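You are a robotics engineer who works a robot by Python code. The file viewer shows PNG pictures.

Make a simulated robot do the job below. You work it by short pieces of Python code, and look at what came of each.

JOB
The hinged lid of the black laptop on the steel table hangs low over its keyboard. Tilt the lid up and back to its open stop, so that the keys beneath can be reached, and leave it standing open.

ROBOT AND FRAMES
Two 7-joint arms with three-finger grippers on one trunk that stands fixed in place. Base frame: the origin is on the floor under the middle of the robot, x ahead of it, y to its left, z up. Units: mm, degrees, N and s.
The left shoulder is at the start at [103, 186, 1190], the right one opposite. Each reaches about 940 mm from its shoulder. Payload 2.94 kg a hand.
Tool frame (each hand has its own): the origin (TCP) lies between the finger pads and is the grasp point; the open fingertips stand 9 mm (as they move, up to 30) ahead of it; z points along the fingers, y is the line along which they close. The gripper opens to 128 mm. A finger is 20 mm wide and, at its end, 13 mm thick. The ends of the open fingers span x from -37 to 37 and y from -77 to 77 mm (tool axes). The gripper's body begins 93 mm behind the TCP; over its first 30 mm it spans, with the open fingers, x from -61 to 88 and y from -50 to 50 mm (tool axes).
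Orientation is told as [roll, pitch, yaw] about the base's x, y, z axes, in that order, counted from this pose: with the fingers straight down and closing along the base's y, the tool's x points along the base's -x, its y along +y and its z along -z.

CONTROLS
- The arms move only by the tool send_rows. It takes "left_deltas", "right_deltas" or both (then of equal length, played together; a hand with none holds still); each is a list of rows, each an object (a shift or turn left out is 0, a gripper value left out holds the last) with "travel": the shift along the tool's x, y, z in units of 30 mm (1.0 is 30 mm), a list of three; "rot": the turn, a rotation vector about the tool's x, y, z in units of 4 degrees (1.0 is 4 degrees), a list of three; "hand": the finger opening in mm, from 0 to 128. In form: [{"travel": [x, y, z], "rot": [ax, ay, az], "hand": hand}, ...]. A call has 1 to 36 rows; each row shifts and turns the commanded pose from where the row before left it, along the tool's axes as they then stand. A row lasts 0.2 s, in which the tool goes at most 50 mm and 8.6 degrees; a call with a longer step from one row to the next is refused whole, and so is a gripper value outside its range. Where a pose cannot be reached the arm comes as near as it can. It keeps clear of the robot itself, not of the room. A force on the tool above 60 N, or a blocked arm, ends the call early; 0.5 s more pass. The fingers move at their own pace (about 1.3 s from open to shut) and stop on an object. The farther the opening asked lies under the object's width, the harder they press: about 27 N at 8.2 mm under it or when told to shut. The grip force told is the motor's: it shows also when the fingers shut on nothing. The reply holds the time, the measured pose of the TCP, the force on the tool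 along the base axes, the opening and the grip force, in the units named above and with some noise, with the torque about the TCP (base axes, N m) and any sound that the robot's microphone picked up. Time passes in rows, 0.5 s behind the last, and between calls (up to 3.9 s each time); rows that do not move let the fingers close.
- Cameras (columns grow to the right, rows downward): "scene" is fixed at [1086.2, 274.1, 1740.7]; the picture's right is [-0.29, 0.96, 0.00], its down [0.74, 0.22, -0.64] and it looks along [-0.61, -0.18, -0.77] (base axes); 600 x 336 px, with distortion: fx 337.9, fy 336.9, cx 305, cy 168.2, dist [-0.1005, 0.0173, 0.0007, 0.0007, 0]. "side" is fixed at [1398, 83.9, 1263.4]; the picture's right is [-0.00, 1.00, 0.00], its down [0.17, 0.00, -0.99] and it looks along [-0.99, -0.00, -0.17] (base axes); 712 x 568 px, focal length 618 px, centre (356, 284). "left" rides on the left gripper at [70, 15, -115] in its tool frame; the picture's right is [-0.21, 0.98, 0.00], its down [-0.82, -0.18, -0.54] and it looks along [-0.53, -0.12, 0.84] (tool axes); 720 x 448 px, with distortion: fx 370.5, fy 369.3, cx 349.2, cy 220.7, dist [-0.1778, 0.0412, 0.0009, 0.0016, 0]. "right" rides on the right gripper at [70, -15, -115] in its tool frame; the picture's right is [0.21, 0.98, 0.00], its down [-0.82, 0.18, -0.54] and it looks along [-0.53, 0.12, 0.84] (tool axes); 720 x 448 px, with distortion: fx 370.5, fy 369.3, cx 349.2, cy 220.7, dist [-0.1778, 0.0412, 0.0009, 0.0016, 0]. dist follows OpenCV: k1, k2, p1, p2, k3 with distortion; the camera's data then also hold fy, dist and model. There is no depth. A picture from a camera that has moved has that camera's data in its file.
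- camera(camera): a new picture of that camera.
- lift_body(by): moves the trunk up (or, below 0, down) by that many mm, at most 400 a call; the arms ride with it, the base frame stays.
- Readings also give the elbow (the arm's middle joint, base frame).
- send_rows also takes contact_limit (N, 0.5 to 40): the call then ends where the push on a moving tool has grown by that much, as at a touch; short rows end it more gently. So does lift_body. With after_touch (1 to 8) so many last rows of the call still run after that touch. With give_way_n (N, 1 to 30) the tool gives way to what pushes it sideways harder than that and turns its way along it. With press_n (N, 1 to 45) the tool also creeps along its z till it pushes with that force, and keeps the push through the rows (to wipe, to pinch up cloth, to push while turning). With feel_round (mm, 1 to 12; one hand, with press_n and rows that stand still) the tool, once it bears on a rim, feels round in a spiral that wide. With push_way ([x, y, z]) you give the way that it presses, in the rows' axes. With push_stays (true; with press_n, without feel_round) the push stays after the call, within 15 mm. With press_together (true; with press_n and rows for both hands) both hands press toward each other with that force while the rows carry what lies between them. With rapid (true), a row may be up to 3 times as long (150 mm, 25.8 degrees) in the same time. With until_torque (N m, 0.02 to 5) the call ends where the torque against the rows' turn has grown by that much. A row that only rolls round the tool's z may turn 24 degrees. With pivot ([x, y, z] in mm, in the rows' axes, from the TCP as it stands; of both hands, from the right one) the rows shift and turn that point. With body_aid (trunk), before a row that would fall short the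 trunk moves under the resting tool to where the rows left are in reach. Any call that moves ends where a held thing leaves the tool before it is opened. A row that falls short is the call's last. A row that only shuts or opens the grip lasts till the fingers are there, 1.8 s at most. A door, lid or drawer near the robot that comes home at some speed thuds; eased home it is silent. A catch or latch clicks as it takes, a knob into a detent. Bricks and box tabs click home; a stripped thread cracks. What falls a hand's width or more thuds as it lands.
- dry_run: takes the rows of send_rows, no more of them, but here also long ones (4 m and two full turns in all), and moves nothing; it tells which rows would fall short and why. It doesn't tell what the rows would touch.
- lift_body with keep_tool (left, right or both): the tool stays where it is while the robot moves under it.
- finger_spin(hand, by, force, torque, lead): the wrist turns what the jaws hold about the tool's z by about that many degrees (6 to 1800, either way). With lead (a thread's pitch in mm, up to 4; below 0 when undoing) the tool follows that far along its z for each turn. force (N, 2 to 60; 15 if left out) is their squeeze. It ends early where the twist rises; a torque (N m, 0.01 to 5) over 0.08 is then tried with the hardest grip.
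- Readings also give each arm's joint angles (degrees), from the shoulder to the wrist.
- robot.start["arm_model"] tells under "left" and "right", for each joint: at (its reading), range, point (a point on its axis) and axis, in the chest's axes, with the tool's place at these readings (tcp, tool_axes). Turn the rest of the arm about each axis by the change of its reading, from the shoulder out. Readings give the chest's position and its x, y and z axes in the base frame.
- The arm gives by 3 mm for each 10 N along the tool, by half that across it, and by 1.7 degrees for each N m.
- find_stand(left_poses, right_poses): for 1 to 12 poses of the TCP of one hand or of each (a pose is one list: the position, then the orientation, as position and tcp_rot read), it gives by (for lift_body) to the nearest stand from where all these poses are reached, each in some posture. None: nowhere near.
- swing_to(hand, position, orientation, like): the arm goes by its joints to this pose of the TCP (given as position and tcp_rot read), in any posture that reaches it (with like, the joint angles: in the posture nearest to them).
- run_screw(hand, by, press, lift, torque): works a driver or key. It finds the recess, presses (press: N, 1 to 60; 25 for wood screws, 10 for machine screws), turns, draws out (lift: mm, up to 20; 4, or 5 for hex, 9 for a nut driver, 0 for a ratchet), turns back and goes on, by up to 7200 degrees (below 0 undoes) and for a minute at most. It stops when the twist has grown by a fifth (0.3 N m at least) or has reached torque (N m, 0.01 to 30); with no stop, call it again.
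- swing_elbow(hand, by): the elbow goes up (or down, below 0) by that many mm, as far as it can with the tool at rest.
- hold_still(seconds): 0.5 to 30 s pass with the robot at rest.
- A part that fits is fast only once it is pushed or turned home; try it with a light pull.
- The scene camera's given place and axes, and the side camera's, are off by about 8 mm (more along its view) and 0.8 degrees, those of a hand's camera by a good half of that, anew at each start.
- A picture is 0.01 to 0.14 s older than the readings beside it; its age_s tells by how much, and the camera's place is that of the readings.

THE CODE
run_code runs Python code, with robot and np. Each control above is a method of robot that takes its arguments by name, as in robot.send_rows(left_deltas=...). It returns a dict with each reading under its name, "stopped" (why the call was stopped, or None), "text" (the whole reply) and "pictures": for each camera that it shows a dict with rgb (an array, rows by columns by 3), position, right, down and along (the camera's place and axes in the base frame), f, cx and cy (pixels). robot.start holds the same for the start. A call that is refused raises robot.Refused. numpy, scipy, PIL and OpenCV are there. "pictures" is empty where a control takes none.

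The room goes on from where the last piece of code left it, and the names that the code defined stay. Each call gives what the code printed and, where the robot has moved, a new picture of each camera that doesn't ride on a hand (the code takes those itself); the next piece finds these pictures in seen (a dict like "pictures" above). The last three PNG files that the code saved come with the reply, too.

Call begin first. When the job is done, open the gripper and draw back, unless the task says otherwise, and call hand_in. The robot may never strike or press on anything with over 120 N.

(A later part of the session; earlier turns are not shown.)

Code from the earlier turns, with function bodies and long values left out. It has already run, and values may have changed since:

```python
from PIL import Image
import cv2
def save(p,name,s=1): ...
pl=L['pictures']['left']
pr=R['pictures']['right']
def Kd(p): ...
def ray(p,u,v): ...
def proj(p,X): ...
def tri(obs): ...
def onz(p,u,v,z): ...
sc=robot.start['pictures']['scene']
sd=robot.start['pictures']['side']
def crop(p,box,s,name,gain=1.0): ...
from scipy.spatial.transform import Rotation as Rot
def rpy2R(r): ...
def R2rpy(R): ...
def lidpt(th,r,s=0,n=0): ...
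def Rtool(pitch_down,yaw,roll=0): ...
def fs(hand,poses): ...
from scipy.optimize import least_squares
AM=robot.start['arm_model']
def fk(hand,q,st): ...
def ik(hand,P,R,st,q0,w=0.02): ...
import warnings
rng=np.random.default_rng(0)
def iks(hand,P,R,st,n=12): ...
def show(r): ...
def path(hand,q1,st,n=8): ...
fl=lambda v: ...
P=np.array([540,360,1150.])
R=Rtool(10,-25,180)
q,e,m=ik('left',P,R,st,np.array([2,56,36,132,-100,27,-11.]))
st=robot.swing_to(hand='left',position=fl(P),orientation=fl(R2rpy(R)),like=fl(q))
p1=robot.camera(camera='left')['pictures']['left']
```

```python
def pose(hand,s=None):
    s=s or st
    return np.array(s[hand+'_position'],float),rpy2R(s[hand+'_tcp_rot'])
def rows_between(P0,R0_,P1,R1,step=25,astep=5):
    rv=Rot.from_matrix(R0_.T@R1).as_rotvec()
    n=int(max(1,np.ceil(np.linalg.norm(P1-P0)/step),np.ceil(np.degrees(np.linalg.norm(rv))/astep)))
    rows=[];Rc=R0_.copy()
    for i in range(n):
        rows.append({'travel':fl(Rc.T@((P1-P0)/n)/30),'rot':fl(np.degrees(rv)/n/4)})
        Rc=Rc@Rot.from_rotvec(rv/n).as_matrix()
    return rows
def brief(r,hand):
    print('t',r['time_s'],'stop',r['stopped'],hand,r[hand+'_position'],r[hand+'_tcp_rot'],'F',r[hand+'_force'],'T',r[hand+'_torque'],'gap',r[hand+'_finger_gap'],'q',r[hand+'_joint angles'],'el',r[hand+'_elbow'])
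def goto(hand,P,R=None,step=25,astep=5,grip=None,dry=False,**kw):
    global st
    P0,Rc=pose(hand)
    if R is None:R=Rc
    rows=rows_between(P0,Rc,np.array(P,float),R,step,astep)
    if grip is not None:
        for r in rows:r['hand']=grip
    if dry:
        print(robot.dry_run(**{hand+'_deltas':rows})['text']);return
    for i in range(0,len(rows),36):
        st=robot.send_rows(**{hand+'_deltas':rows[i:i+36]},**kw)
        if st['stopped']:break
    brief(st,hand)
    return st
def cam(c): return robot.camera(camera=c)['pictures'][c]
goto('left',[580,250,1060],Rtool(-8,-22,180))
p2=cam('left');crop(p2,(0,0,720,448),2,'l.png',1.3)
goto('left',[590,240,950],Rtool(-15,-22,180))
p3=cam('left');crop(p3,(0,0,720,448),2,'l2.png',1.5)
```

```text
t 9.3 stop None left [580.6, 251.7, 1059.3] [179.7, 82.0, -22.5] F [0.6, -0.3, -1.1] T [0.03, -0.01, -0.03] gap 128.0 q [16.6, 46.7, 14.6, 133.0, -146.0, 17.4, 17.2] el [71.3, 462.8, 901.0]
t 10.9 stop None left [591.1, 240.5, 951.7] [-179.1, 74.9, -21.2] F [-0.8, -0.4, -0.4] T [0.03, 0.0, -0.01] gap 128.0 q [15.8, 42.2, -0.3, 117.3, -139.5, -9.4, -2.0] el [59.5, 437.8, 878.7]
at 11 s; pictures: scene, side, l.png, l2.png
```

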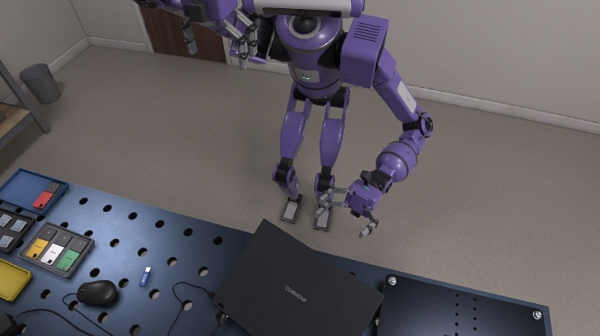

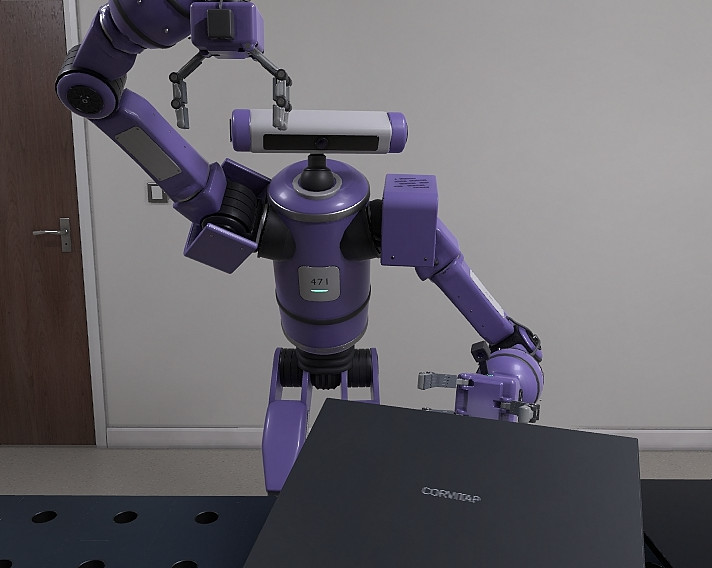

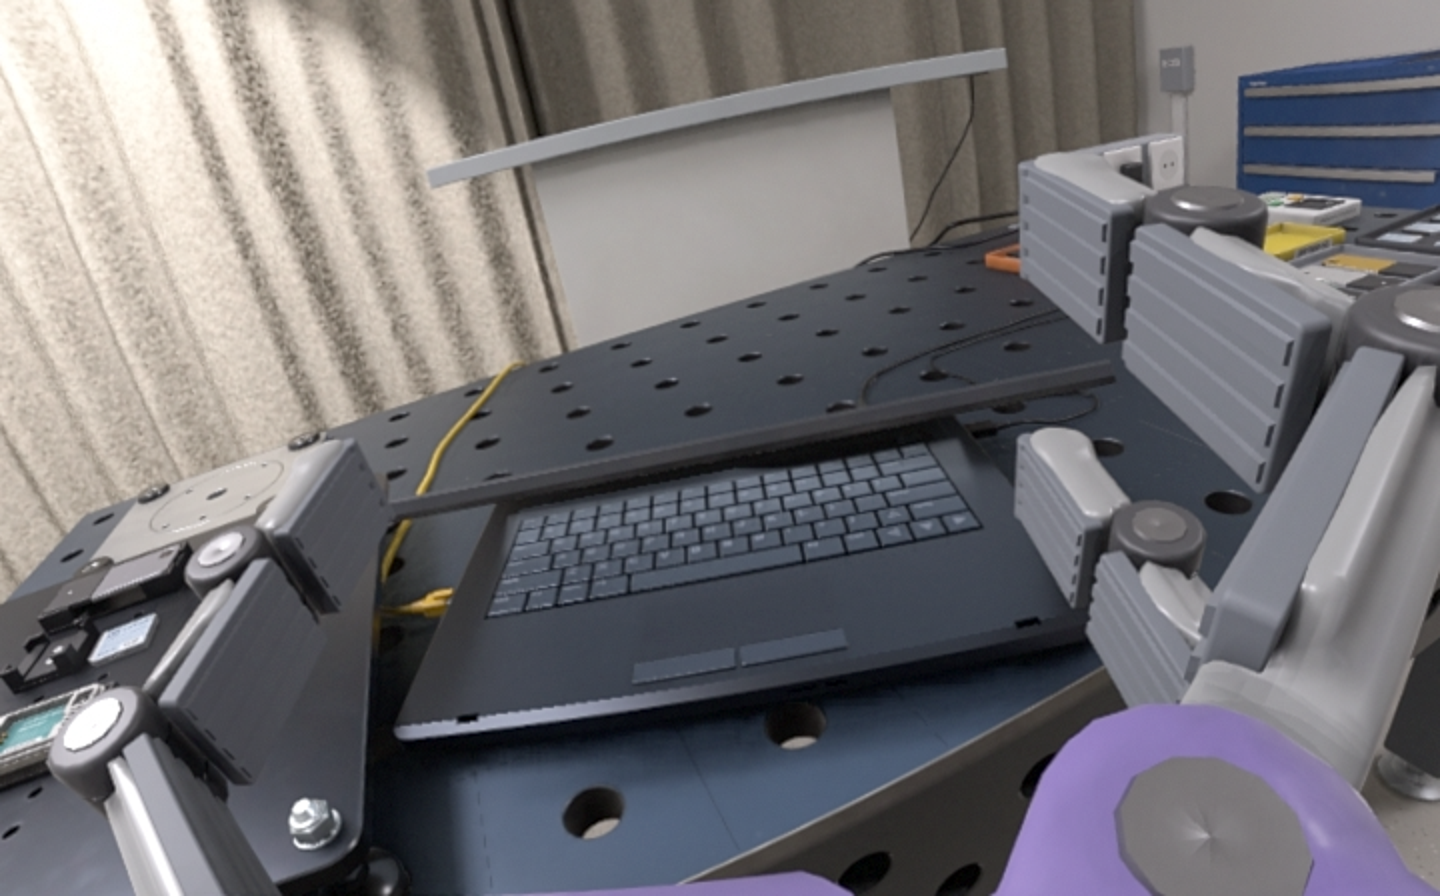

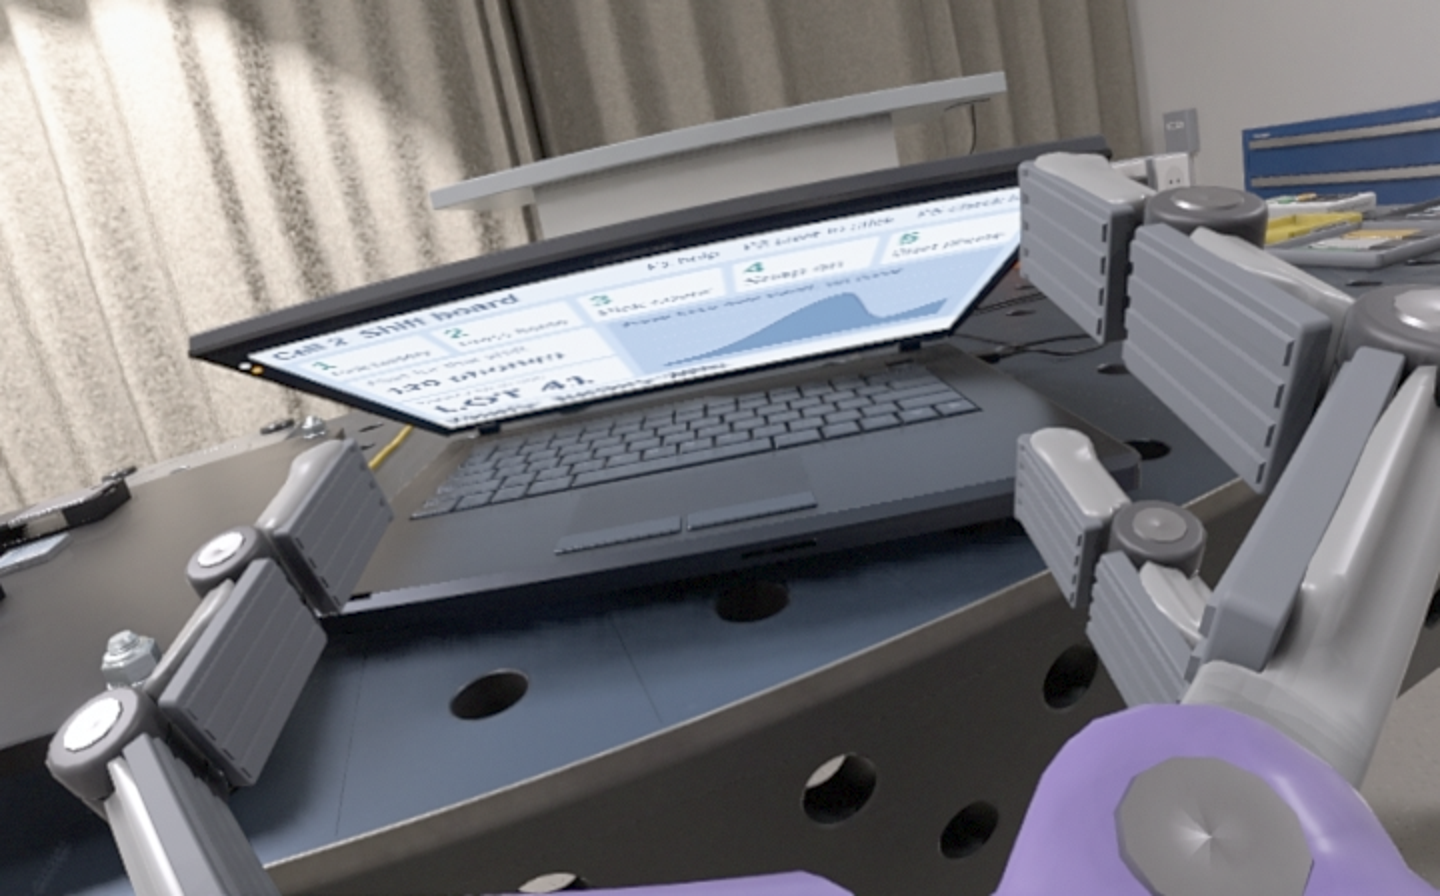

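```python
from PIL import ImageDraw
def tiles(items,name,half=20,s=8,cols=5,gain=1.5):
    W=2*half*s
    rowsn=(len(items)+cols-1)//cols
    out=Image.new('RGB',(cols*(W+6),rowsn*(W+6)),'white')
    for i,(lab,p,uu,vv) in enumerate(items):
        a_=((p['rgb']/255.)**(1/gain)*255).astype(np.uint8)
        M=np.array([[s,0,W/2-s*uu],[0,s,W/2-s*vv]],float)
        t=cv2.warpAffine(a_,M,(W,W),flags=cv2.INTER_CUBIC)
        im=Image.fromarray(t);d=ImageDraw.Draw(im);c=W/2
        for dx,dy in [(1,0),(-1,0),(0,1),(0,-1)]:
            d.line([c+dx*10,c+dy*10,c+dx*24,c+dy*24],fill=(255,0,0))
        d.point([c,c],fill=(255,0,0))
        d.text((3,3),f'{lab} {uu:.1f},{vv:.1f}',fill=(255,255,0))
        out.paste(im,((i%cols)*(W+6),(i//cols)*(W+6)))
    out.save(name)
V={'pl':pl,'pr':pr,'p1':p1,'p2':p2,'p3':p3,'sc':sc,'sd':sd}
def h2(x,y):return (x/2-.25,y/2-.25)
def c4(x,y,ox,oy):return (ox+x/4-.375,oy+y/4-.375)
O={
'Ao':{'pl':c4(90,360,220,190),'pr':c4(400,292,320,150),'p2':h2(1108,361),'p3':h2(1103,136),'sc':(263.7,218.6),'sd':(326,398)},
'Bo':{'pl':c4(1022,452,220,190),'pr':c4(987,630,320,150),'p1':h2(524,421),'p3':h2(190,334),'sc':(383.7,295),'sd':(638,438)},
'Ai':{'pl':c4(92,345,220,190),'pr':c4(402,280,320,150),'p2':h2(1115,379),'p3':h2(1112,152)},
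'Bi':{'pl':c4(1021,436,220,190),'pr':c4(987,615,320,150),'p1':h2(525,433),'p3':h2(189,355)},
'Co':{'pl':c4(155,550,220,190),'pr':c4(88,497,320,150),'p1':h2(962,252),'sc':(211.7,300.5)},
'Do':{'pl':c4(828,610,220,190),'p1':h2(578,344)},
'KL':{'pl':c4(842,376,220,190),'p1':h2(625,466),'p2':h2(485,618),'p3':h2(409,519)},
'KR':{'pl':c4(226,316,220,190),'p1':h2(1005,373),'p2':h2(982,528),'p3':h2(982,409)},
'SL':{'pl':c4(867,238,220,190),'p1':h2(648,549),'p2':h2(467,718),'p3':h2(360,596)},
'SR':{'pl':c4(247,172,220,190),'p2':h2(1027,622)},
'TL':{'pl':c4(681,230,220,190),'p1':h2(771,510),'p2':h2(633,683),'p3':h2(555,552)},
'TR':{'pl':c4(441,206,220,190),'p1':h2(924,473),'p2':h2(847,647),'p3':h2(817,504)},
'h1':{'pl':c4(745,104,220,190),'p1':h2(759,604),'p2':h2(594,813),'p3':h2(489,694)},
'h2':{'pl':c4(519,146,220,190),'pr':c4(630,240,320,150),'p1':h2(888,529),'p2':h2(795,725),'p3':h2(752,600)},
'bolt':{'pl':c4(1023,130,220,190),'p1':h2(580,636),'p2':h2(312,808),'p3':h2(124,638),'sc':(391.7,280)},
}
items=[(k+':'+v,V[v],*O[k][v]) for k in O for v in O[k]]
print(len(items))
tiles(items[:20],'a.png',half=16);tiles(items[20:40],'b.png',half=16);tiles(items[40:],'c.png',half=16)
```

```text
62
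at 11 s; pictures: a.png, b.png, c.png
```

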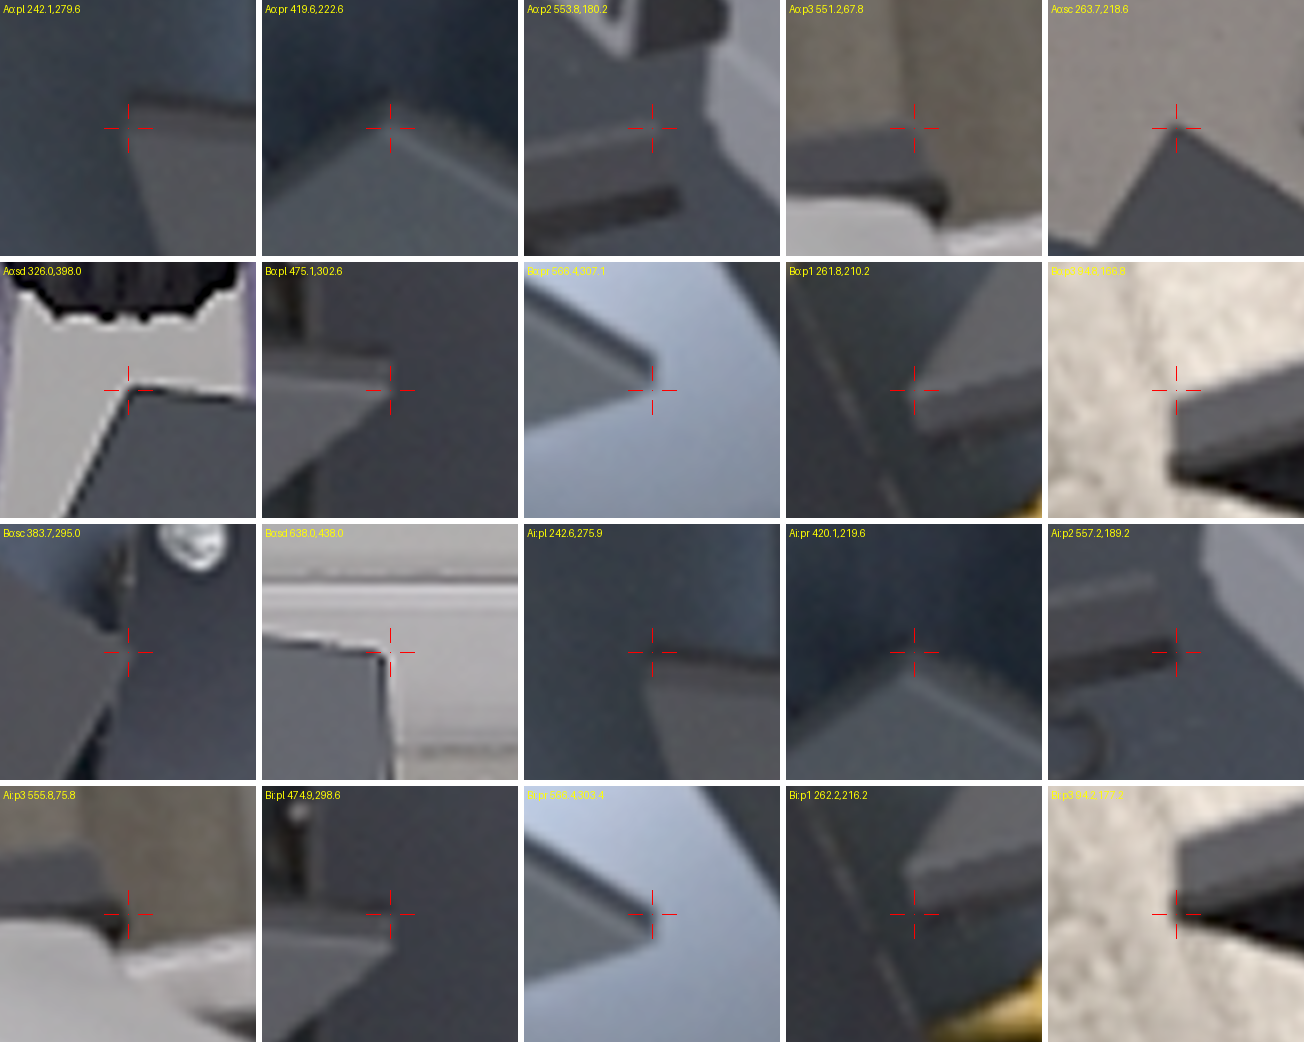

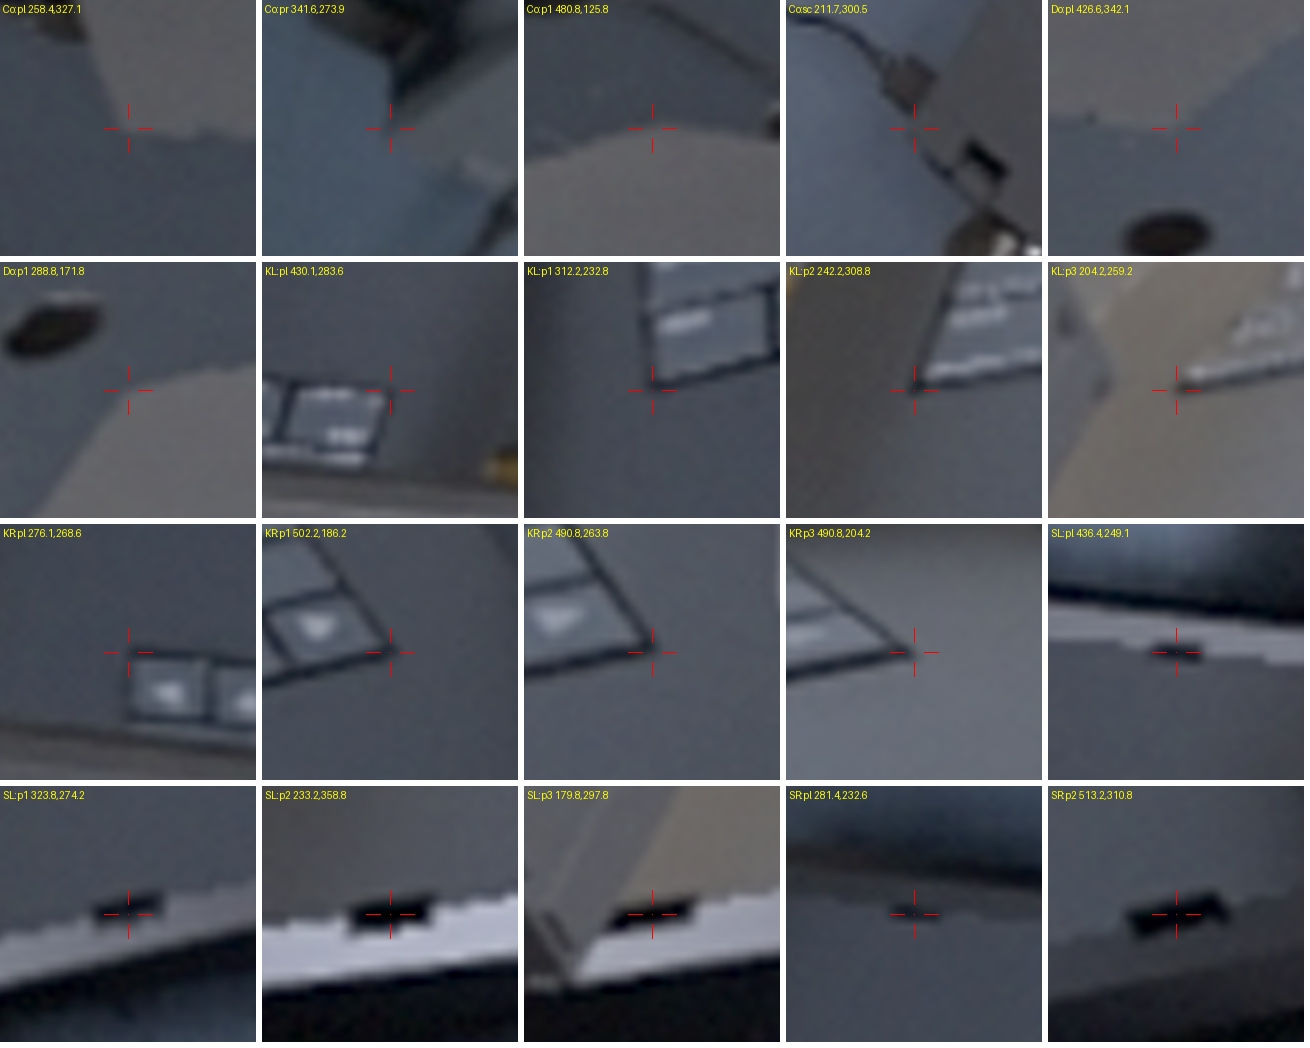

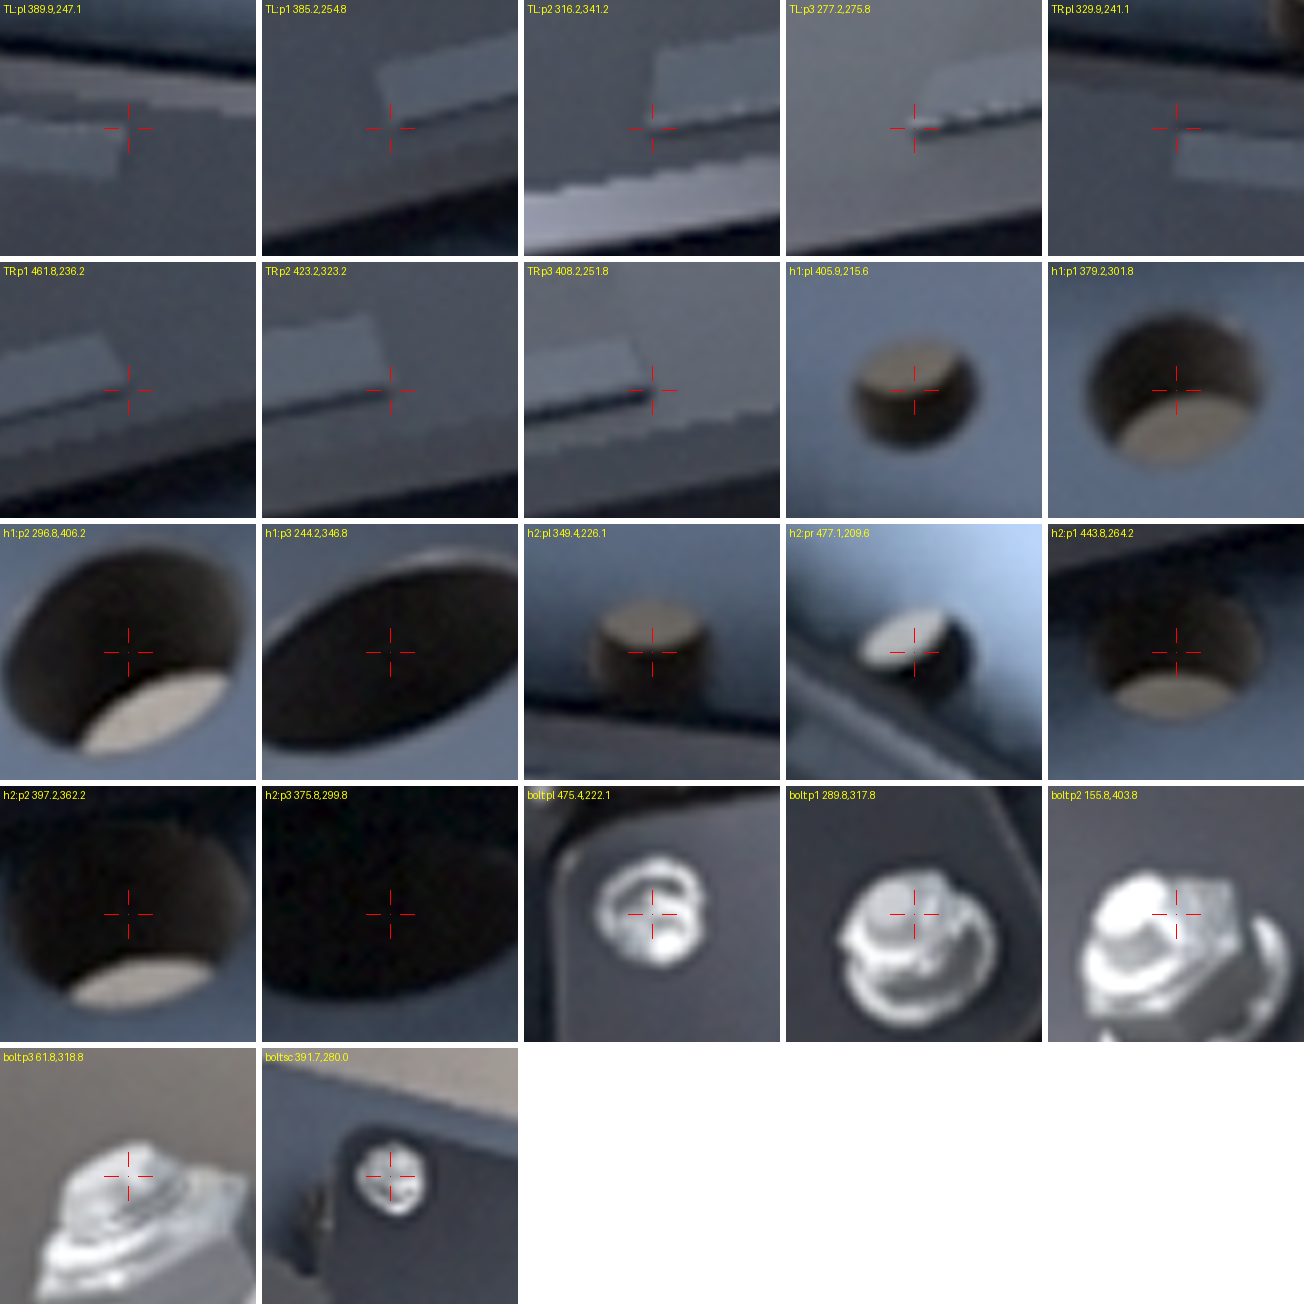

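```python
O['bolt']={'pl':(475.6,223.0),'p1':(287.3,316.5),'p2':(150.3,402.5),'p3':(59.3,318.0),'sc':(392,280.5)}
O['Ai']['p3']=(555.3,76.0);O['Ai']['p2']=(557.0,187.5);O['Bo']['p3']=(94.8,167.8);O['Bi']['p3']=(94.2,176.8)
CAM={'pl':'L','p1':'L','p2':'L','p3':'L','pr':'R','sc':'sc','sd':'sd'}
def adj(p,d):
    B=np.stack([p['right'],p['down'],p['along']],1)
    B2=B@Rot.from_rotvec(np.radians(d[3:])).as_matrix()
    q=dict(p);q['position']=np.array(p['position'])+B@d[:3];q['right'],q['down'],q['along']=B2.T
    return q
def bundle(O,V,CAM):
    cams=['L','R','sc','sd'];sig={'L':(3,.35),'R':(3,.35),'sc':(6,.6),'sd':(6,.6)}
    keys=[k for k in O if len(O[k])>=2];views=[v for v in V if CAM[v] in 'LR']
    X0=np.array([tri([(V[v],*O[k][v]) for v in O[k]])[0] for k in keys])
    n=len(keys)
    def un(x):
        X=x[:3*n].reshape(n,3);D=dict(zip(cams,x[3*n:3*n+24].reshape(4,6)));E=dict(zip(views,x[3*n+24:].reshape(-1,6)));return X,D,E
    def f(x):
        X,D,E=un(x);r=[]
        for v in V:
            q=adj(V[v],D[CAM[v]]+E.get(v,0))
            idx=[i for i,k in enumerate(keys) if v in O[k]]
            if idx:r+=list(((proj(q,X[idx])-np.array([O[keys[i]][v] for i in idx]))/0.6).ravel())
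        for c in cams:r+=list(D[c][:3]/sig[c][0])+list(D[c][3:]/sig[c][1])
        for v in views:r+=list(E[v][:3]/0.5)+list(E[v][3:]/0.12)
        return np.array(r)
    s=least_squares(f,np.r_[X0.ravel(),np.zeros(24+6*len(views))],loss='soft_l1',x_scale='jac')
    X,D,E=un(s.x);print('rms',np.sqrt(np.mean(s.fun**2)))
    return dict(zip(keys,X)),D,E
X,D,E=bundle(O,V,CAM)
for k in X:print(k,X[k].round(1))
for c in D:print(c,D[c].round(2))
a=(X['Bo']-X['Ao'])+(X['Bi']-X['Ai'])+(X['KL']-X['KR'])+(X['SL']-X['SR']);print(a/np.linalg.norm(a));a[2]=0;a/=np.linalg.norm(a);u=np.array([a[1],-a[0],0])
c0=(X['Ao']+X['Bo'])/2
for k in X:print(k,round((X[k]-c0)@u,1),round((X[k]-c0)@a,1),X[k][2].round(1))
crop(p3,(80,150,320,260),6,'a.png',1.5);crop(p3,(380,50,600,220),6,'b.png',1.5)
```

```text
rms 0.6979151381758879
Ao [666.3  46.4 991.7]
Bo [783.9 379.4 991.9]
Ai [663.2  46.5 985.9]
Bi [782.3 381.5 985.1]
Co [879.5 -28.  886.3]
Do [984.6 304.6 896. ]
KL [839.1 326.2 876.2]
KR [743.9  54.6 875.7]
SL [760.  343.9 874.6]
SR [672.5  86.5 871.3]
TL [737.4 263.1 876.6]
TR [703.1 166.2 876.4]
h1 [696.3 300.5 850.2]
h2 [697.1 200.7 850.2]
bolt [699.9 407.5 908.4]
L [ 2.39 -0.27  1.3   0.12  0.49 -0.36]
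R [ -0.81 -10.23   3.51   0.15  -0.14  -0.06]
sc [  1.43  -3.08 -13.91   0.96   0.65   0.08]
sd [ 1.12  2.29  2.05 -0.27  0.12 -0.06]
[0.33063267 0.94375618 0.00251163]
Ao -0.4 -176.6 991.7
Bo 0.4 176.6 991.9
Ai -3.4 -177.5 985.9
Bi -1.8 178.1 985.1
Co 225.3 -176.3 886.3
Do 214.6 172.3 896.0
KL 70.1 144.6 876.2
KR 70.0 -143.2 875.7
SL -10.4 135.2 874.6
SR -7.9 -136.7 871.3
TL -5.0 51.4 876.6
TR -5.3 -51.4 876.4
h1 -56.2 73.2 850.2
h2 -22.4 -20.7 850.2
bolt -88.1 175.3 908.4
at 11 s; pictures: a.png, b.png
```

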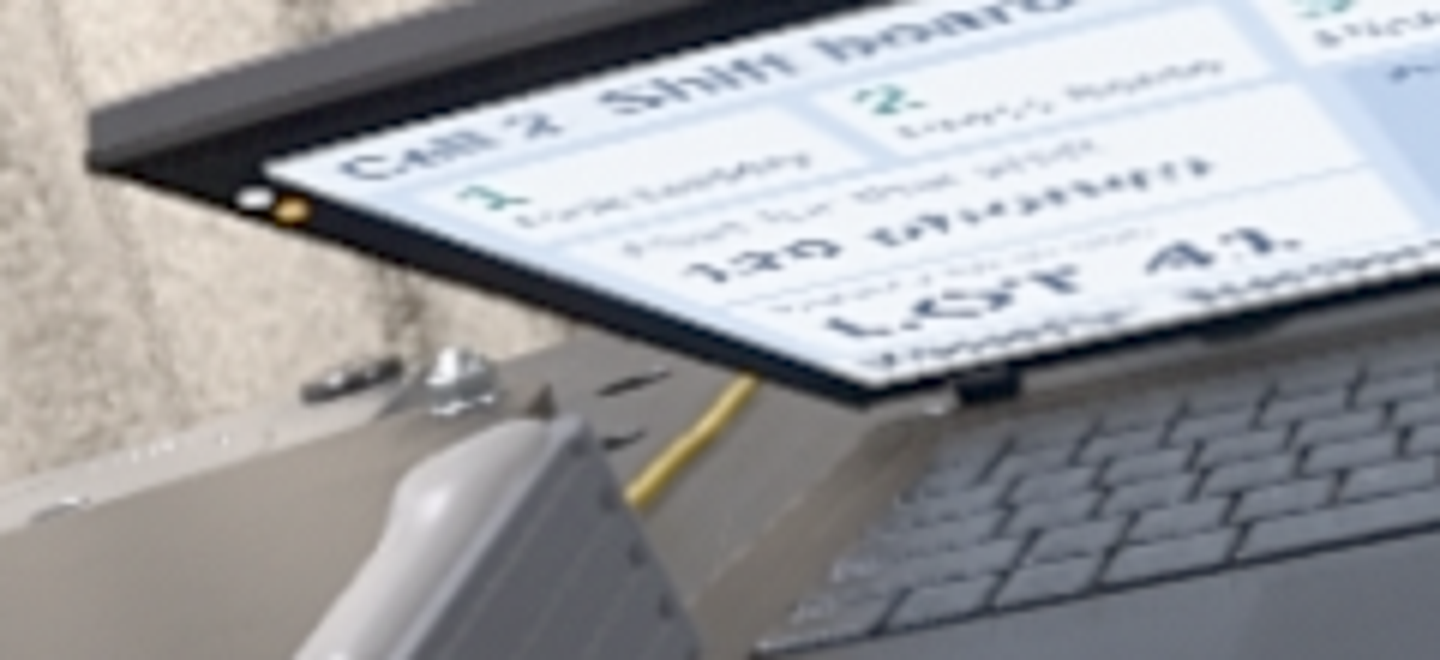

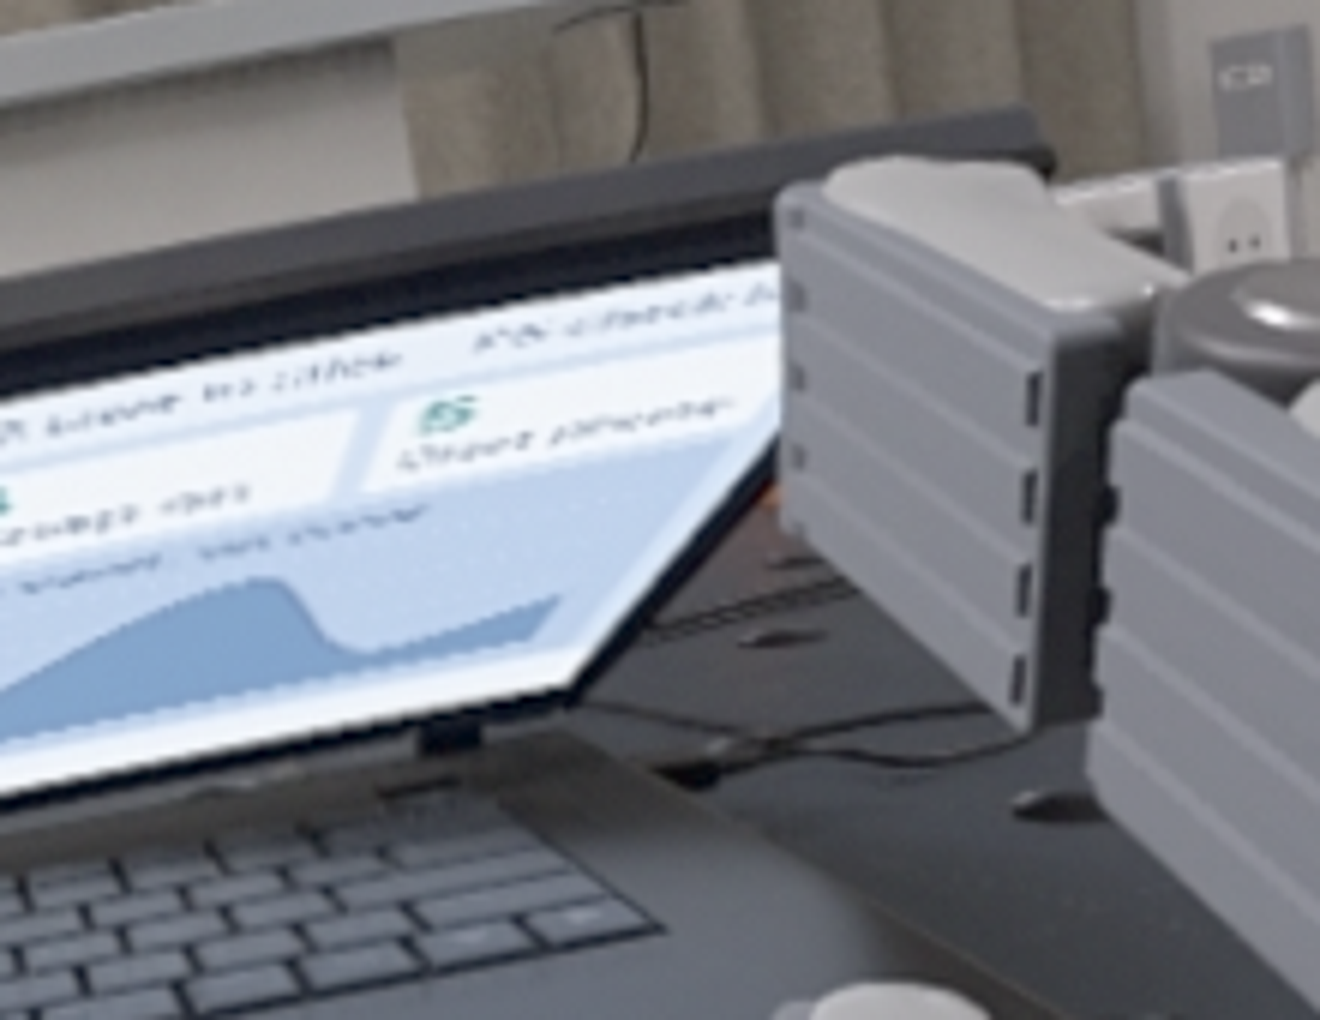

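```python
H=c0+220*u;H[2]=883
print(H,u,a)
Rp=Rtool(5,-19.3,180)@Rot.from_euler('z',-90,degrees=True).as_matrix();print(Rp.round(2))
if Rp[1,0]<0: Rp=Rtool(5,-19.3,180)@Rot.from_euler('z',90,degrees=True).as_matrix();print(Rp.round(2))
goto('left',[580,262,1040],Rtool(0,-20,180))
goto('left',[600,255,1060],Rp,grip=0,astep=7)
for P,R in [([680,-340,1090],Rtool(0,50,180)),([720,-300,1090],Rtool(0,45,180))]:
  for q,m,e in iks('right',P,R,st): print('  ',q.round(),round(m,2),e.round());path('right',q,st,6)
p4=cam('left');crop(p4,(0,0,720,448),2,'l.png',1.3)
```

```text
[932.72918843 140.13935924 883.        ] [ 0.94375916 -0.33063371  0.        ] [0.33063371 0.94375916 0.        ]
[[ 0.33  0.08  0.94]
 [ 0.94 -0.03 -0.33]
 [ 0.    1.   -0.09]]
t 12.1 stop None left [578.5, 262.2, 1039.5] [41.1, 89.7, -158.9] F [0.8, 0.7, 0.1] T [-0.03, -0.02, -0.01] gap 128.0 q [18.1, 41.4, 19.4, 134.6, -135.8, 31.8, 5.5] el [73.1, 437.4, 878.3]
t 15.1 stop None left [601.1, 253.1, 1059.5] [85.4, -0.2, -109.4] F [0.5, -0.2, -0.4] T [0.01, 0.01, 0.01] gap 0.1 q [38.9, 15.7, 32.7, 135.5, -132.1, 67.3, 72.9] el [180.2, 281.7, 806.4]
   [ 45.  52.  26.  88. 114. -63. 125.] 0.72 [ 231. -459.  940.]
    [ 478.  -98. 1339.] [ 333. -357. 1416.]
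    [ 428.   67. 1393.] [ 395. -358. 1329.]
    [ 525.   26. 1547.] [ 421. -373. 1222.]
    [ 743. -147. 1493.] [ 403. -399. 1108.]
    [ 817. -275. 1253.] [ 338. -430. 1008.]
    [ 680. -340. 1090.] [ 231. -459.  940.]
   [  79.  102.  -69.   90. -144.  -47.   57.] 0.88 [ 214. -537. 1216.]
    [ 478.  -98. 1339.] [ 333. -357. 1416.]
    [ 652. -106. 1266.] [ 352. -404. 1346.]
    [ 787. -185. 1220.] [ 342. -449. 1283.]
    [ 836. -280. 1191.] [ 309. -488. 1237.]
    [ 796. -332. 1156.] [ 262. -518. 1215.]
    [ 680. -340. 1090.] [ 214. -537. 1216.]
   [ 38.  70.   9.  88. -37.  47. -71.] 0.41 [ 196. -522. 1023.]
    [ 478.  -98. 1339.] [ 333. -357. 1416.]
    [ 520.  -50. 1268.] [ 386. -379. 1321.]
    [ 562.  -40. 1222.] [ 396. -412. 1218.]
    [ 616.  -83. 1185.] [ 362. -451. 1123.]
    [ 665. -186. 1140.] [ 291. -489. 1054.]
    [ 680. -340. 1090.] [ 196. -522. 1023.]
   [ -31.  128.   21.   83. -116.  -62.   44.] 0.78 [ 256. -486. 1288.]
    [ 478.  -98. 1339.] [ 333. -357. 1416.]
    [ 663. -145. 1214.] [ 350. -447. 1271.]
    [ 769. -353. 1127.] [ 269. -518. 1197.]
    [ 755. -542. 1142.] [ 187. -543. 1221.]
    [ 733. -514. 1181.] [ 184. -524. 1283.]
    [ 680. -340. 1090.] [ 256. -486. 1288.]
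   [ 49.  49.  20.  91. 105. -54. 130.] 0.76 [ 254. -440.  934.]
    [ 478.  -98. 1339.] [ 333. -357. 1416.]
    [ 426.   67. 1378.] [ 396. -354. 1333.]
    [ 500.   51. 1525.] [ 425. -365. 1227.]
    [ 709.  -98. 1503.] [ 412. -387. 1114.]
    [ 817. -230. 1282.] [ 354. -414. 1010.]
    [ 720. -300. 1090.] [ 254. -440.  934.]
   [  89.   97.  -77.   93. -137.  -35.   50.] 0.83 [ 242. -528. 1210.]
    [ 478.  -98. 1339.] [ 333. -357. 1416.]
    [ 637.  -99. 1267.] [ 352. -398. 1353.]
    [ 767. -158. 1217.] [ 347. -439. 1296.]
    [ 827. -235. 1182.] [ 323. -475. 1250.]
    [ 810. -285. 1146.] [ 285. -506. 1221.]
    [ 720. -300. 1090.] [ 242. -528. 1210.]
   [ 44.  69.   2.  91. -44.  35. -65.] 0.38 [ 224. -511. 1021.]
    [ 478.  -98. 1339.] [ 333. -357. 1416.]
    [ 526.  -42. 1268.] [ 385. -376. 1327.]
    [ 574.  -20. 1222.] [ 399. -406. 1228.]
    [ 634.  -52. 1187.] [ 372. -442. 1134.]
    [ 693. -147. 1144.] [ 311. -478. 1062.]
    [ 720. -300. 1090.] [ 224. -511. 1021.]
   [ 138.   29.  140.   92.  -43. -115.   49.] 1.0 [ 460. -205. 1280.]
    [ 478.  -98. 1339.] [ 333. -357. 1416.]
    [ 295.   97. 1615.] [ 349. -325. 1421.]
    [  50. -217. 1860.] [ 370. -303. 1409.]
    [ 216. -715. 1699.] [ 400. -283. 1379.]
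    [ 610. -705. 1284.] [ 434. -253. 1334.]
    [ 720. -300. 1090.] [ 460. -205. 1280.]
   [ 143.   35.  146.   92.  128.  109. -137.] 1.0 [ 448. -234. 1309.]
    [ 478.  -98. 1339.] [ 333. -357. 1416.]
    [ 204.  -69. 1488.] [ 343. -331. 1423.]
    [  60. -337. 1493.] [ 358. -317. 1415.]
    [ 224. -576. 1328.] [ 385. -304. 1390.]
    [ 524. -529. 1149.] [ 419. -278. 1352.]
    [ 720. -300. 1090.] [ 448. -234. 1309.]
at 17 s; pictures: scene, side, l.png
```

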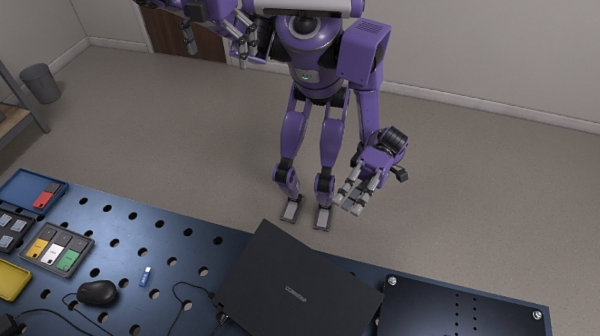

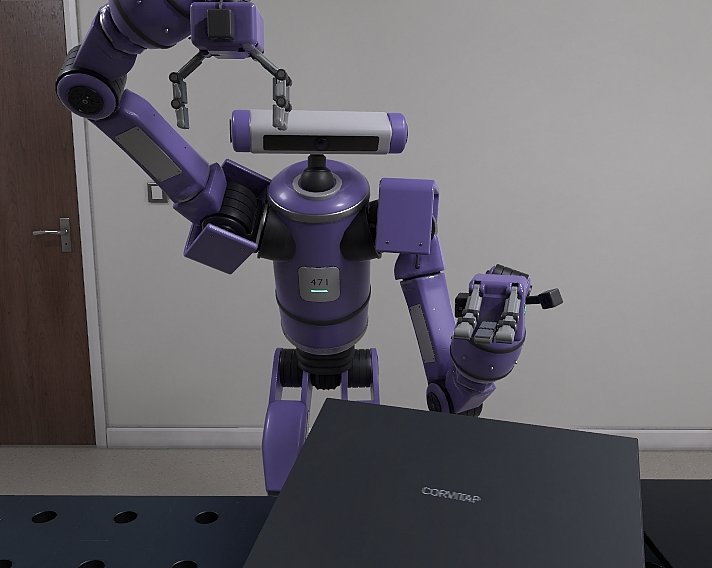

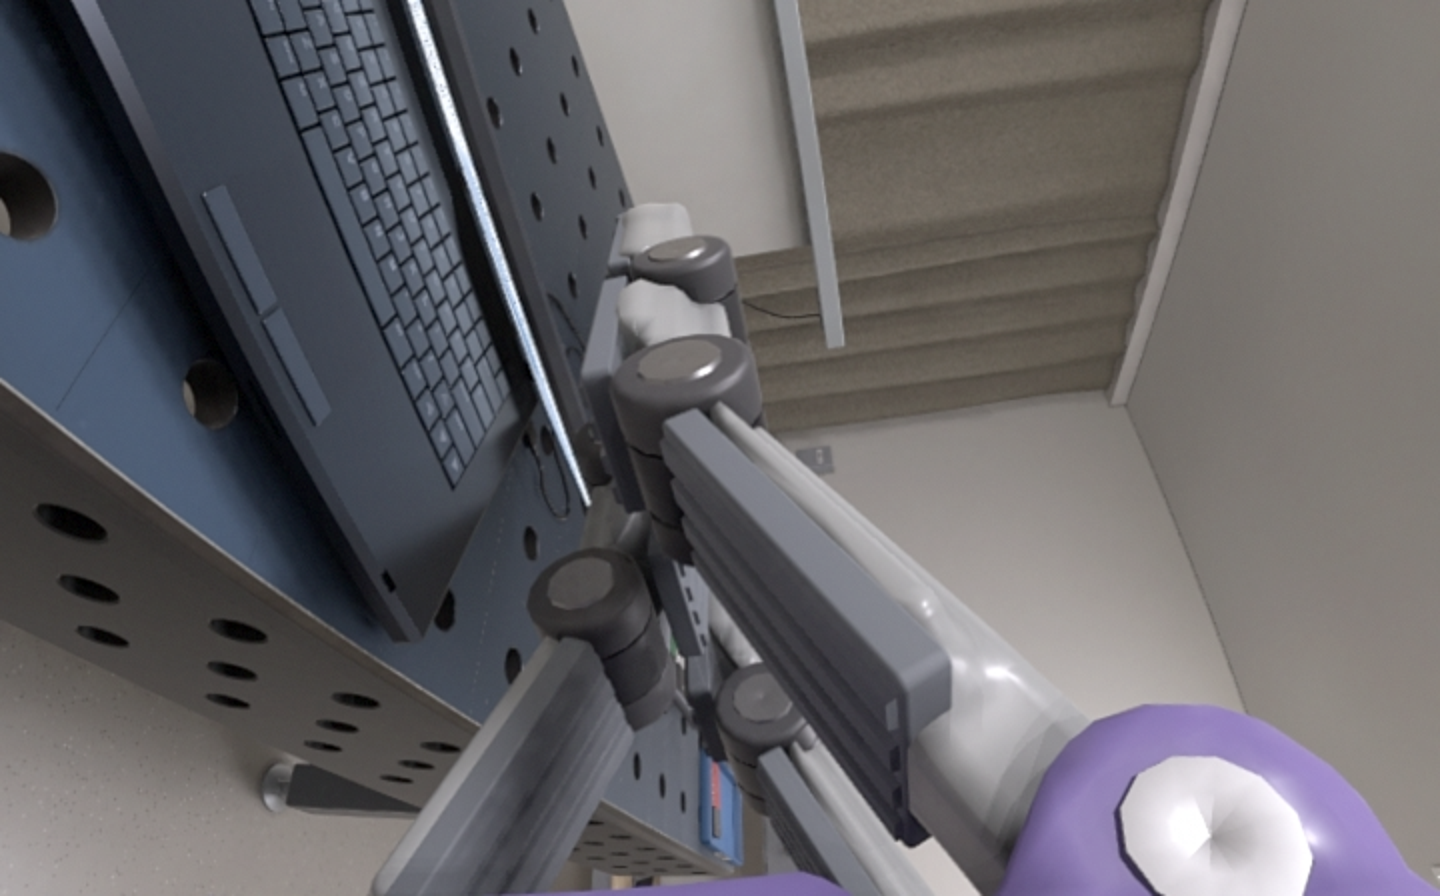

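```python
P=np.array([720,-280,1090.]);R=Rtool(-10,48,180)
q,e,m=ik('right',P,R,st,np.array([44,69,2,91,-44,35,-65.]));print(q.round(),e,m)
st=robot.swing_to(hand='right',position=fl(P),orientation=fl(R2rpy(R)),like=fl(q));brief(st,'right');brief(st,'left')
r1=cam('right');crop(r1,(0,0,720,448),2,'r.png',1.3)
```

```text
[ 46.  56.   7.  89. -44.  41. -73.] 0.0015512422038506336 0.42227135666885574
Traceback (most recent call last):
  File "code12", line 4, in <module>
    st=robot.swing_to(hand='right',position=fl(P),orientation=fl(R2rpy(R)),like=fl(q));brief(st,'right');brief(st,'left')
Refused: it found no way there; nothing moved
at 19 s; pictures: scene, side
```

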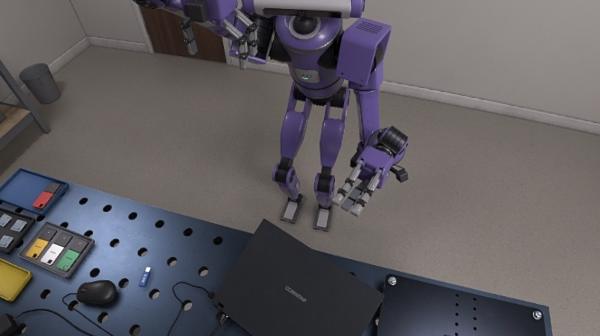

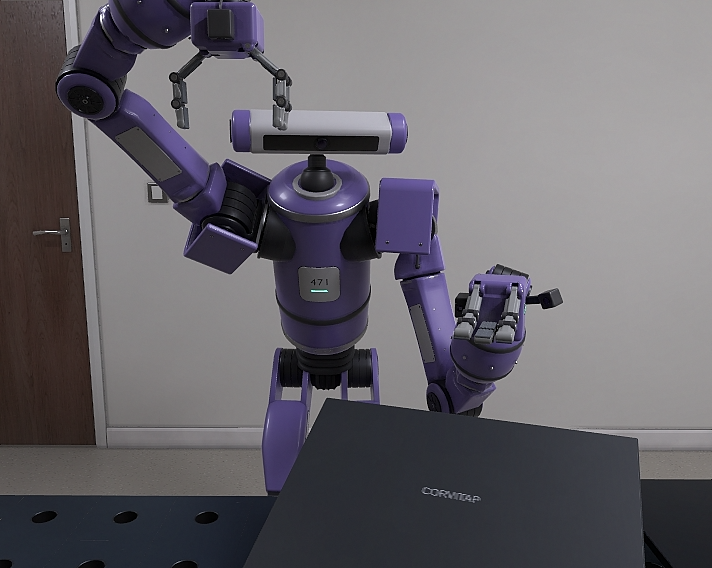

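```python
q0=np.array(st['right_joint angles']);qt=q.copy()
for t in [0.55,1.0]:
    qi=q0+(qt-q0)*t
    Pi,Ri,_=fk('right',qi,st);print(Pi.round(),R2rpy(Ri).round())
    try:
        st=robot.swing_to(hand='right',position=fl(Pi),orientation=fl(R2rpy(Ri)),like=fl(qi));brief(st,'right')
    except robot.Refused as e_: print('refused',e_);break
brief(st,'left')
r1=cam('right');crop(r1,(0,0,720,448),2,'r.png',1.3)
```

```text
[ 599.    3. 1213.] [ 59.  41. -12.]
t 23.4 stop None right [599.0, 3.5, 1213.8] [58.9, 41.2, -11.9] F [0.0, 0.5, 0.3] T [-0.01, 0.02, -0.01] gap 127.9 q [118.1, 72.6, -68.7, 89.0, -22.1, 63.0, -109.1] el [377.9, -425.8, 1241.8]
[ 720. -280. 1091.] [180.  80.  48.]
refused it found no way there; nothing moved
t 23.4 stop None left [601.0, 253.3, 1059.6] [85.5, 0.0, -109.3] F [0.9, 0.9, 0.0] T [0.03, 0.0, -0.02] gap 0.1 q [38.9, 15.7, 32.7, 135.5, -132.2, 67.2, 72.7] el [175.9, 283.3, 811.6]
at 23 s; pictures: scene, side, r.png
```

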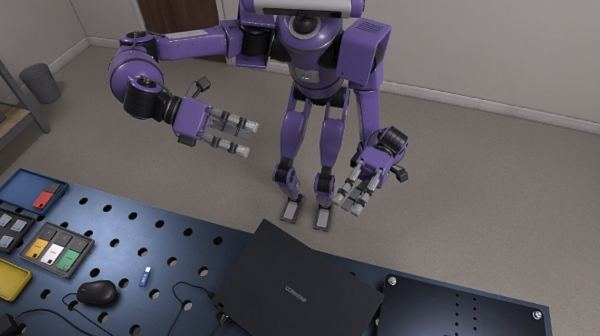

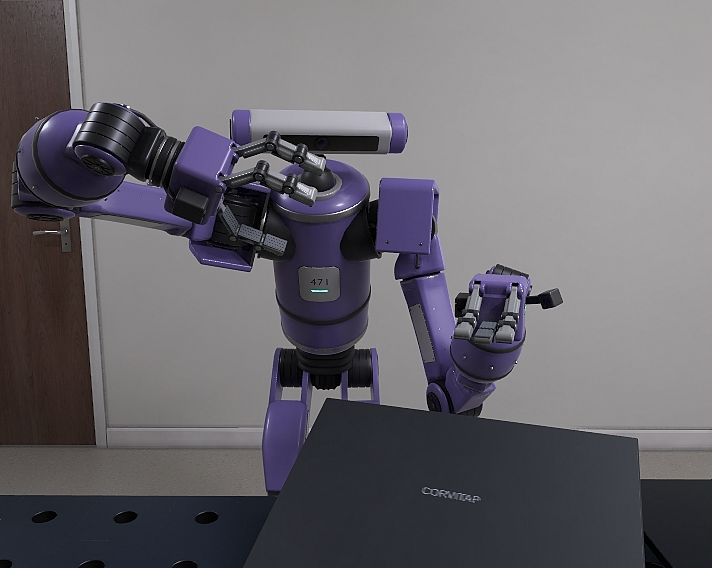

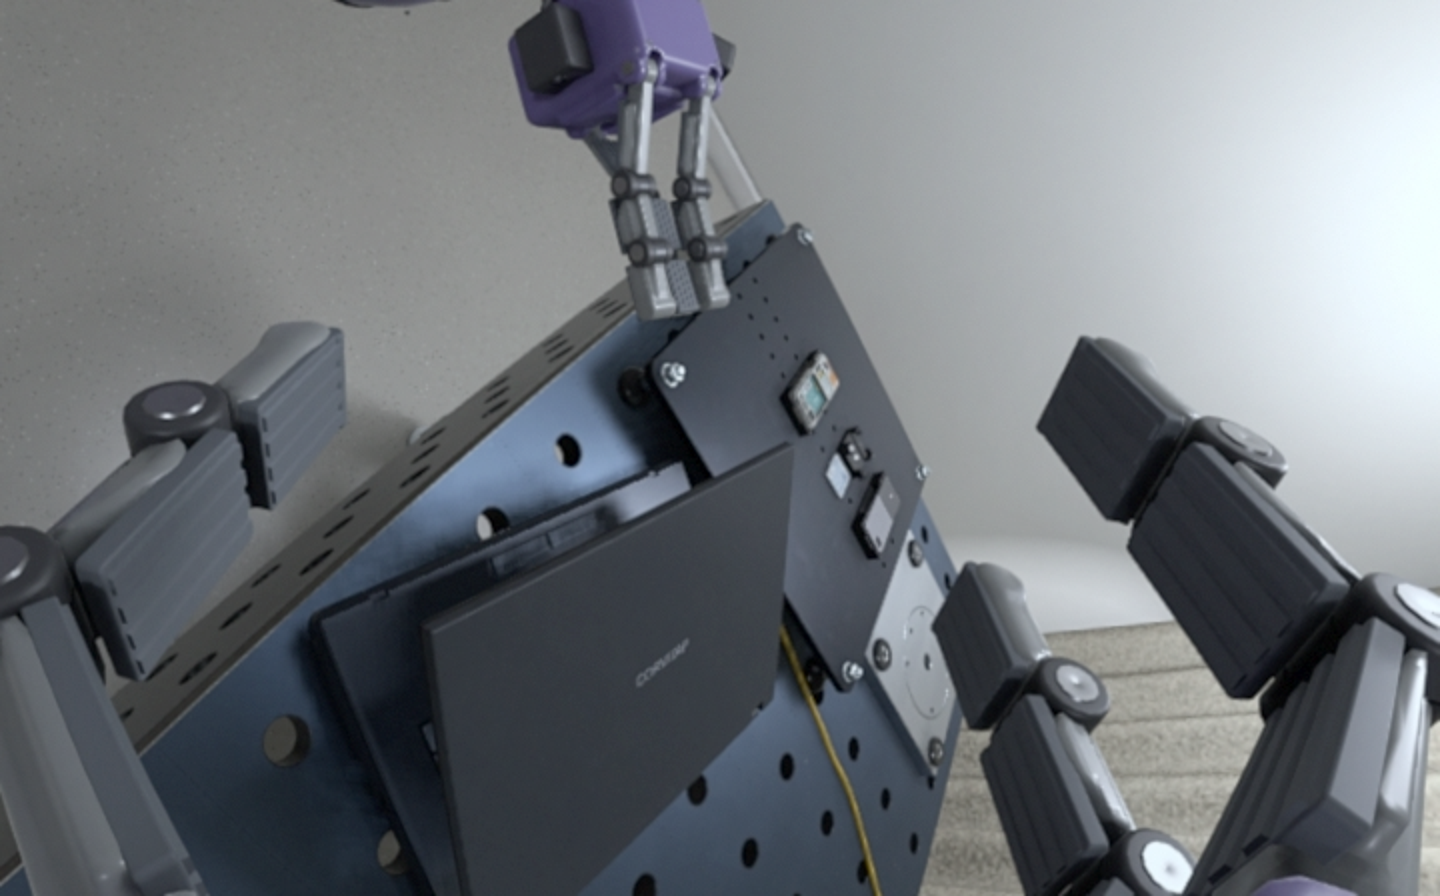

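```python
goto('right',[690,-230,1090],Rtool(-10,52,180),dry=True)
```

```text
every row is in reach
at 26 s; pictures: scene, side
```

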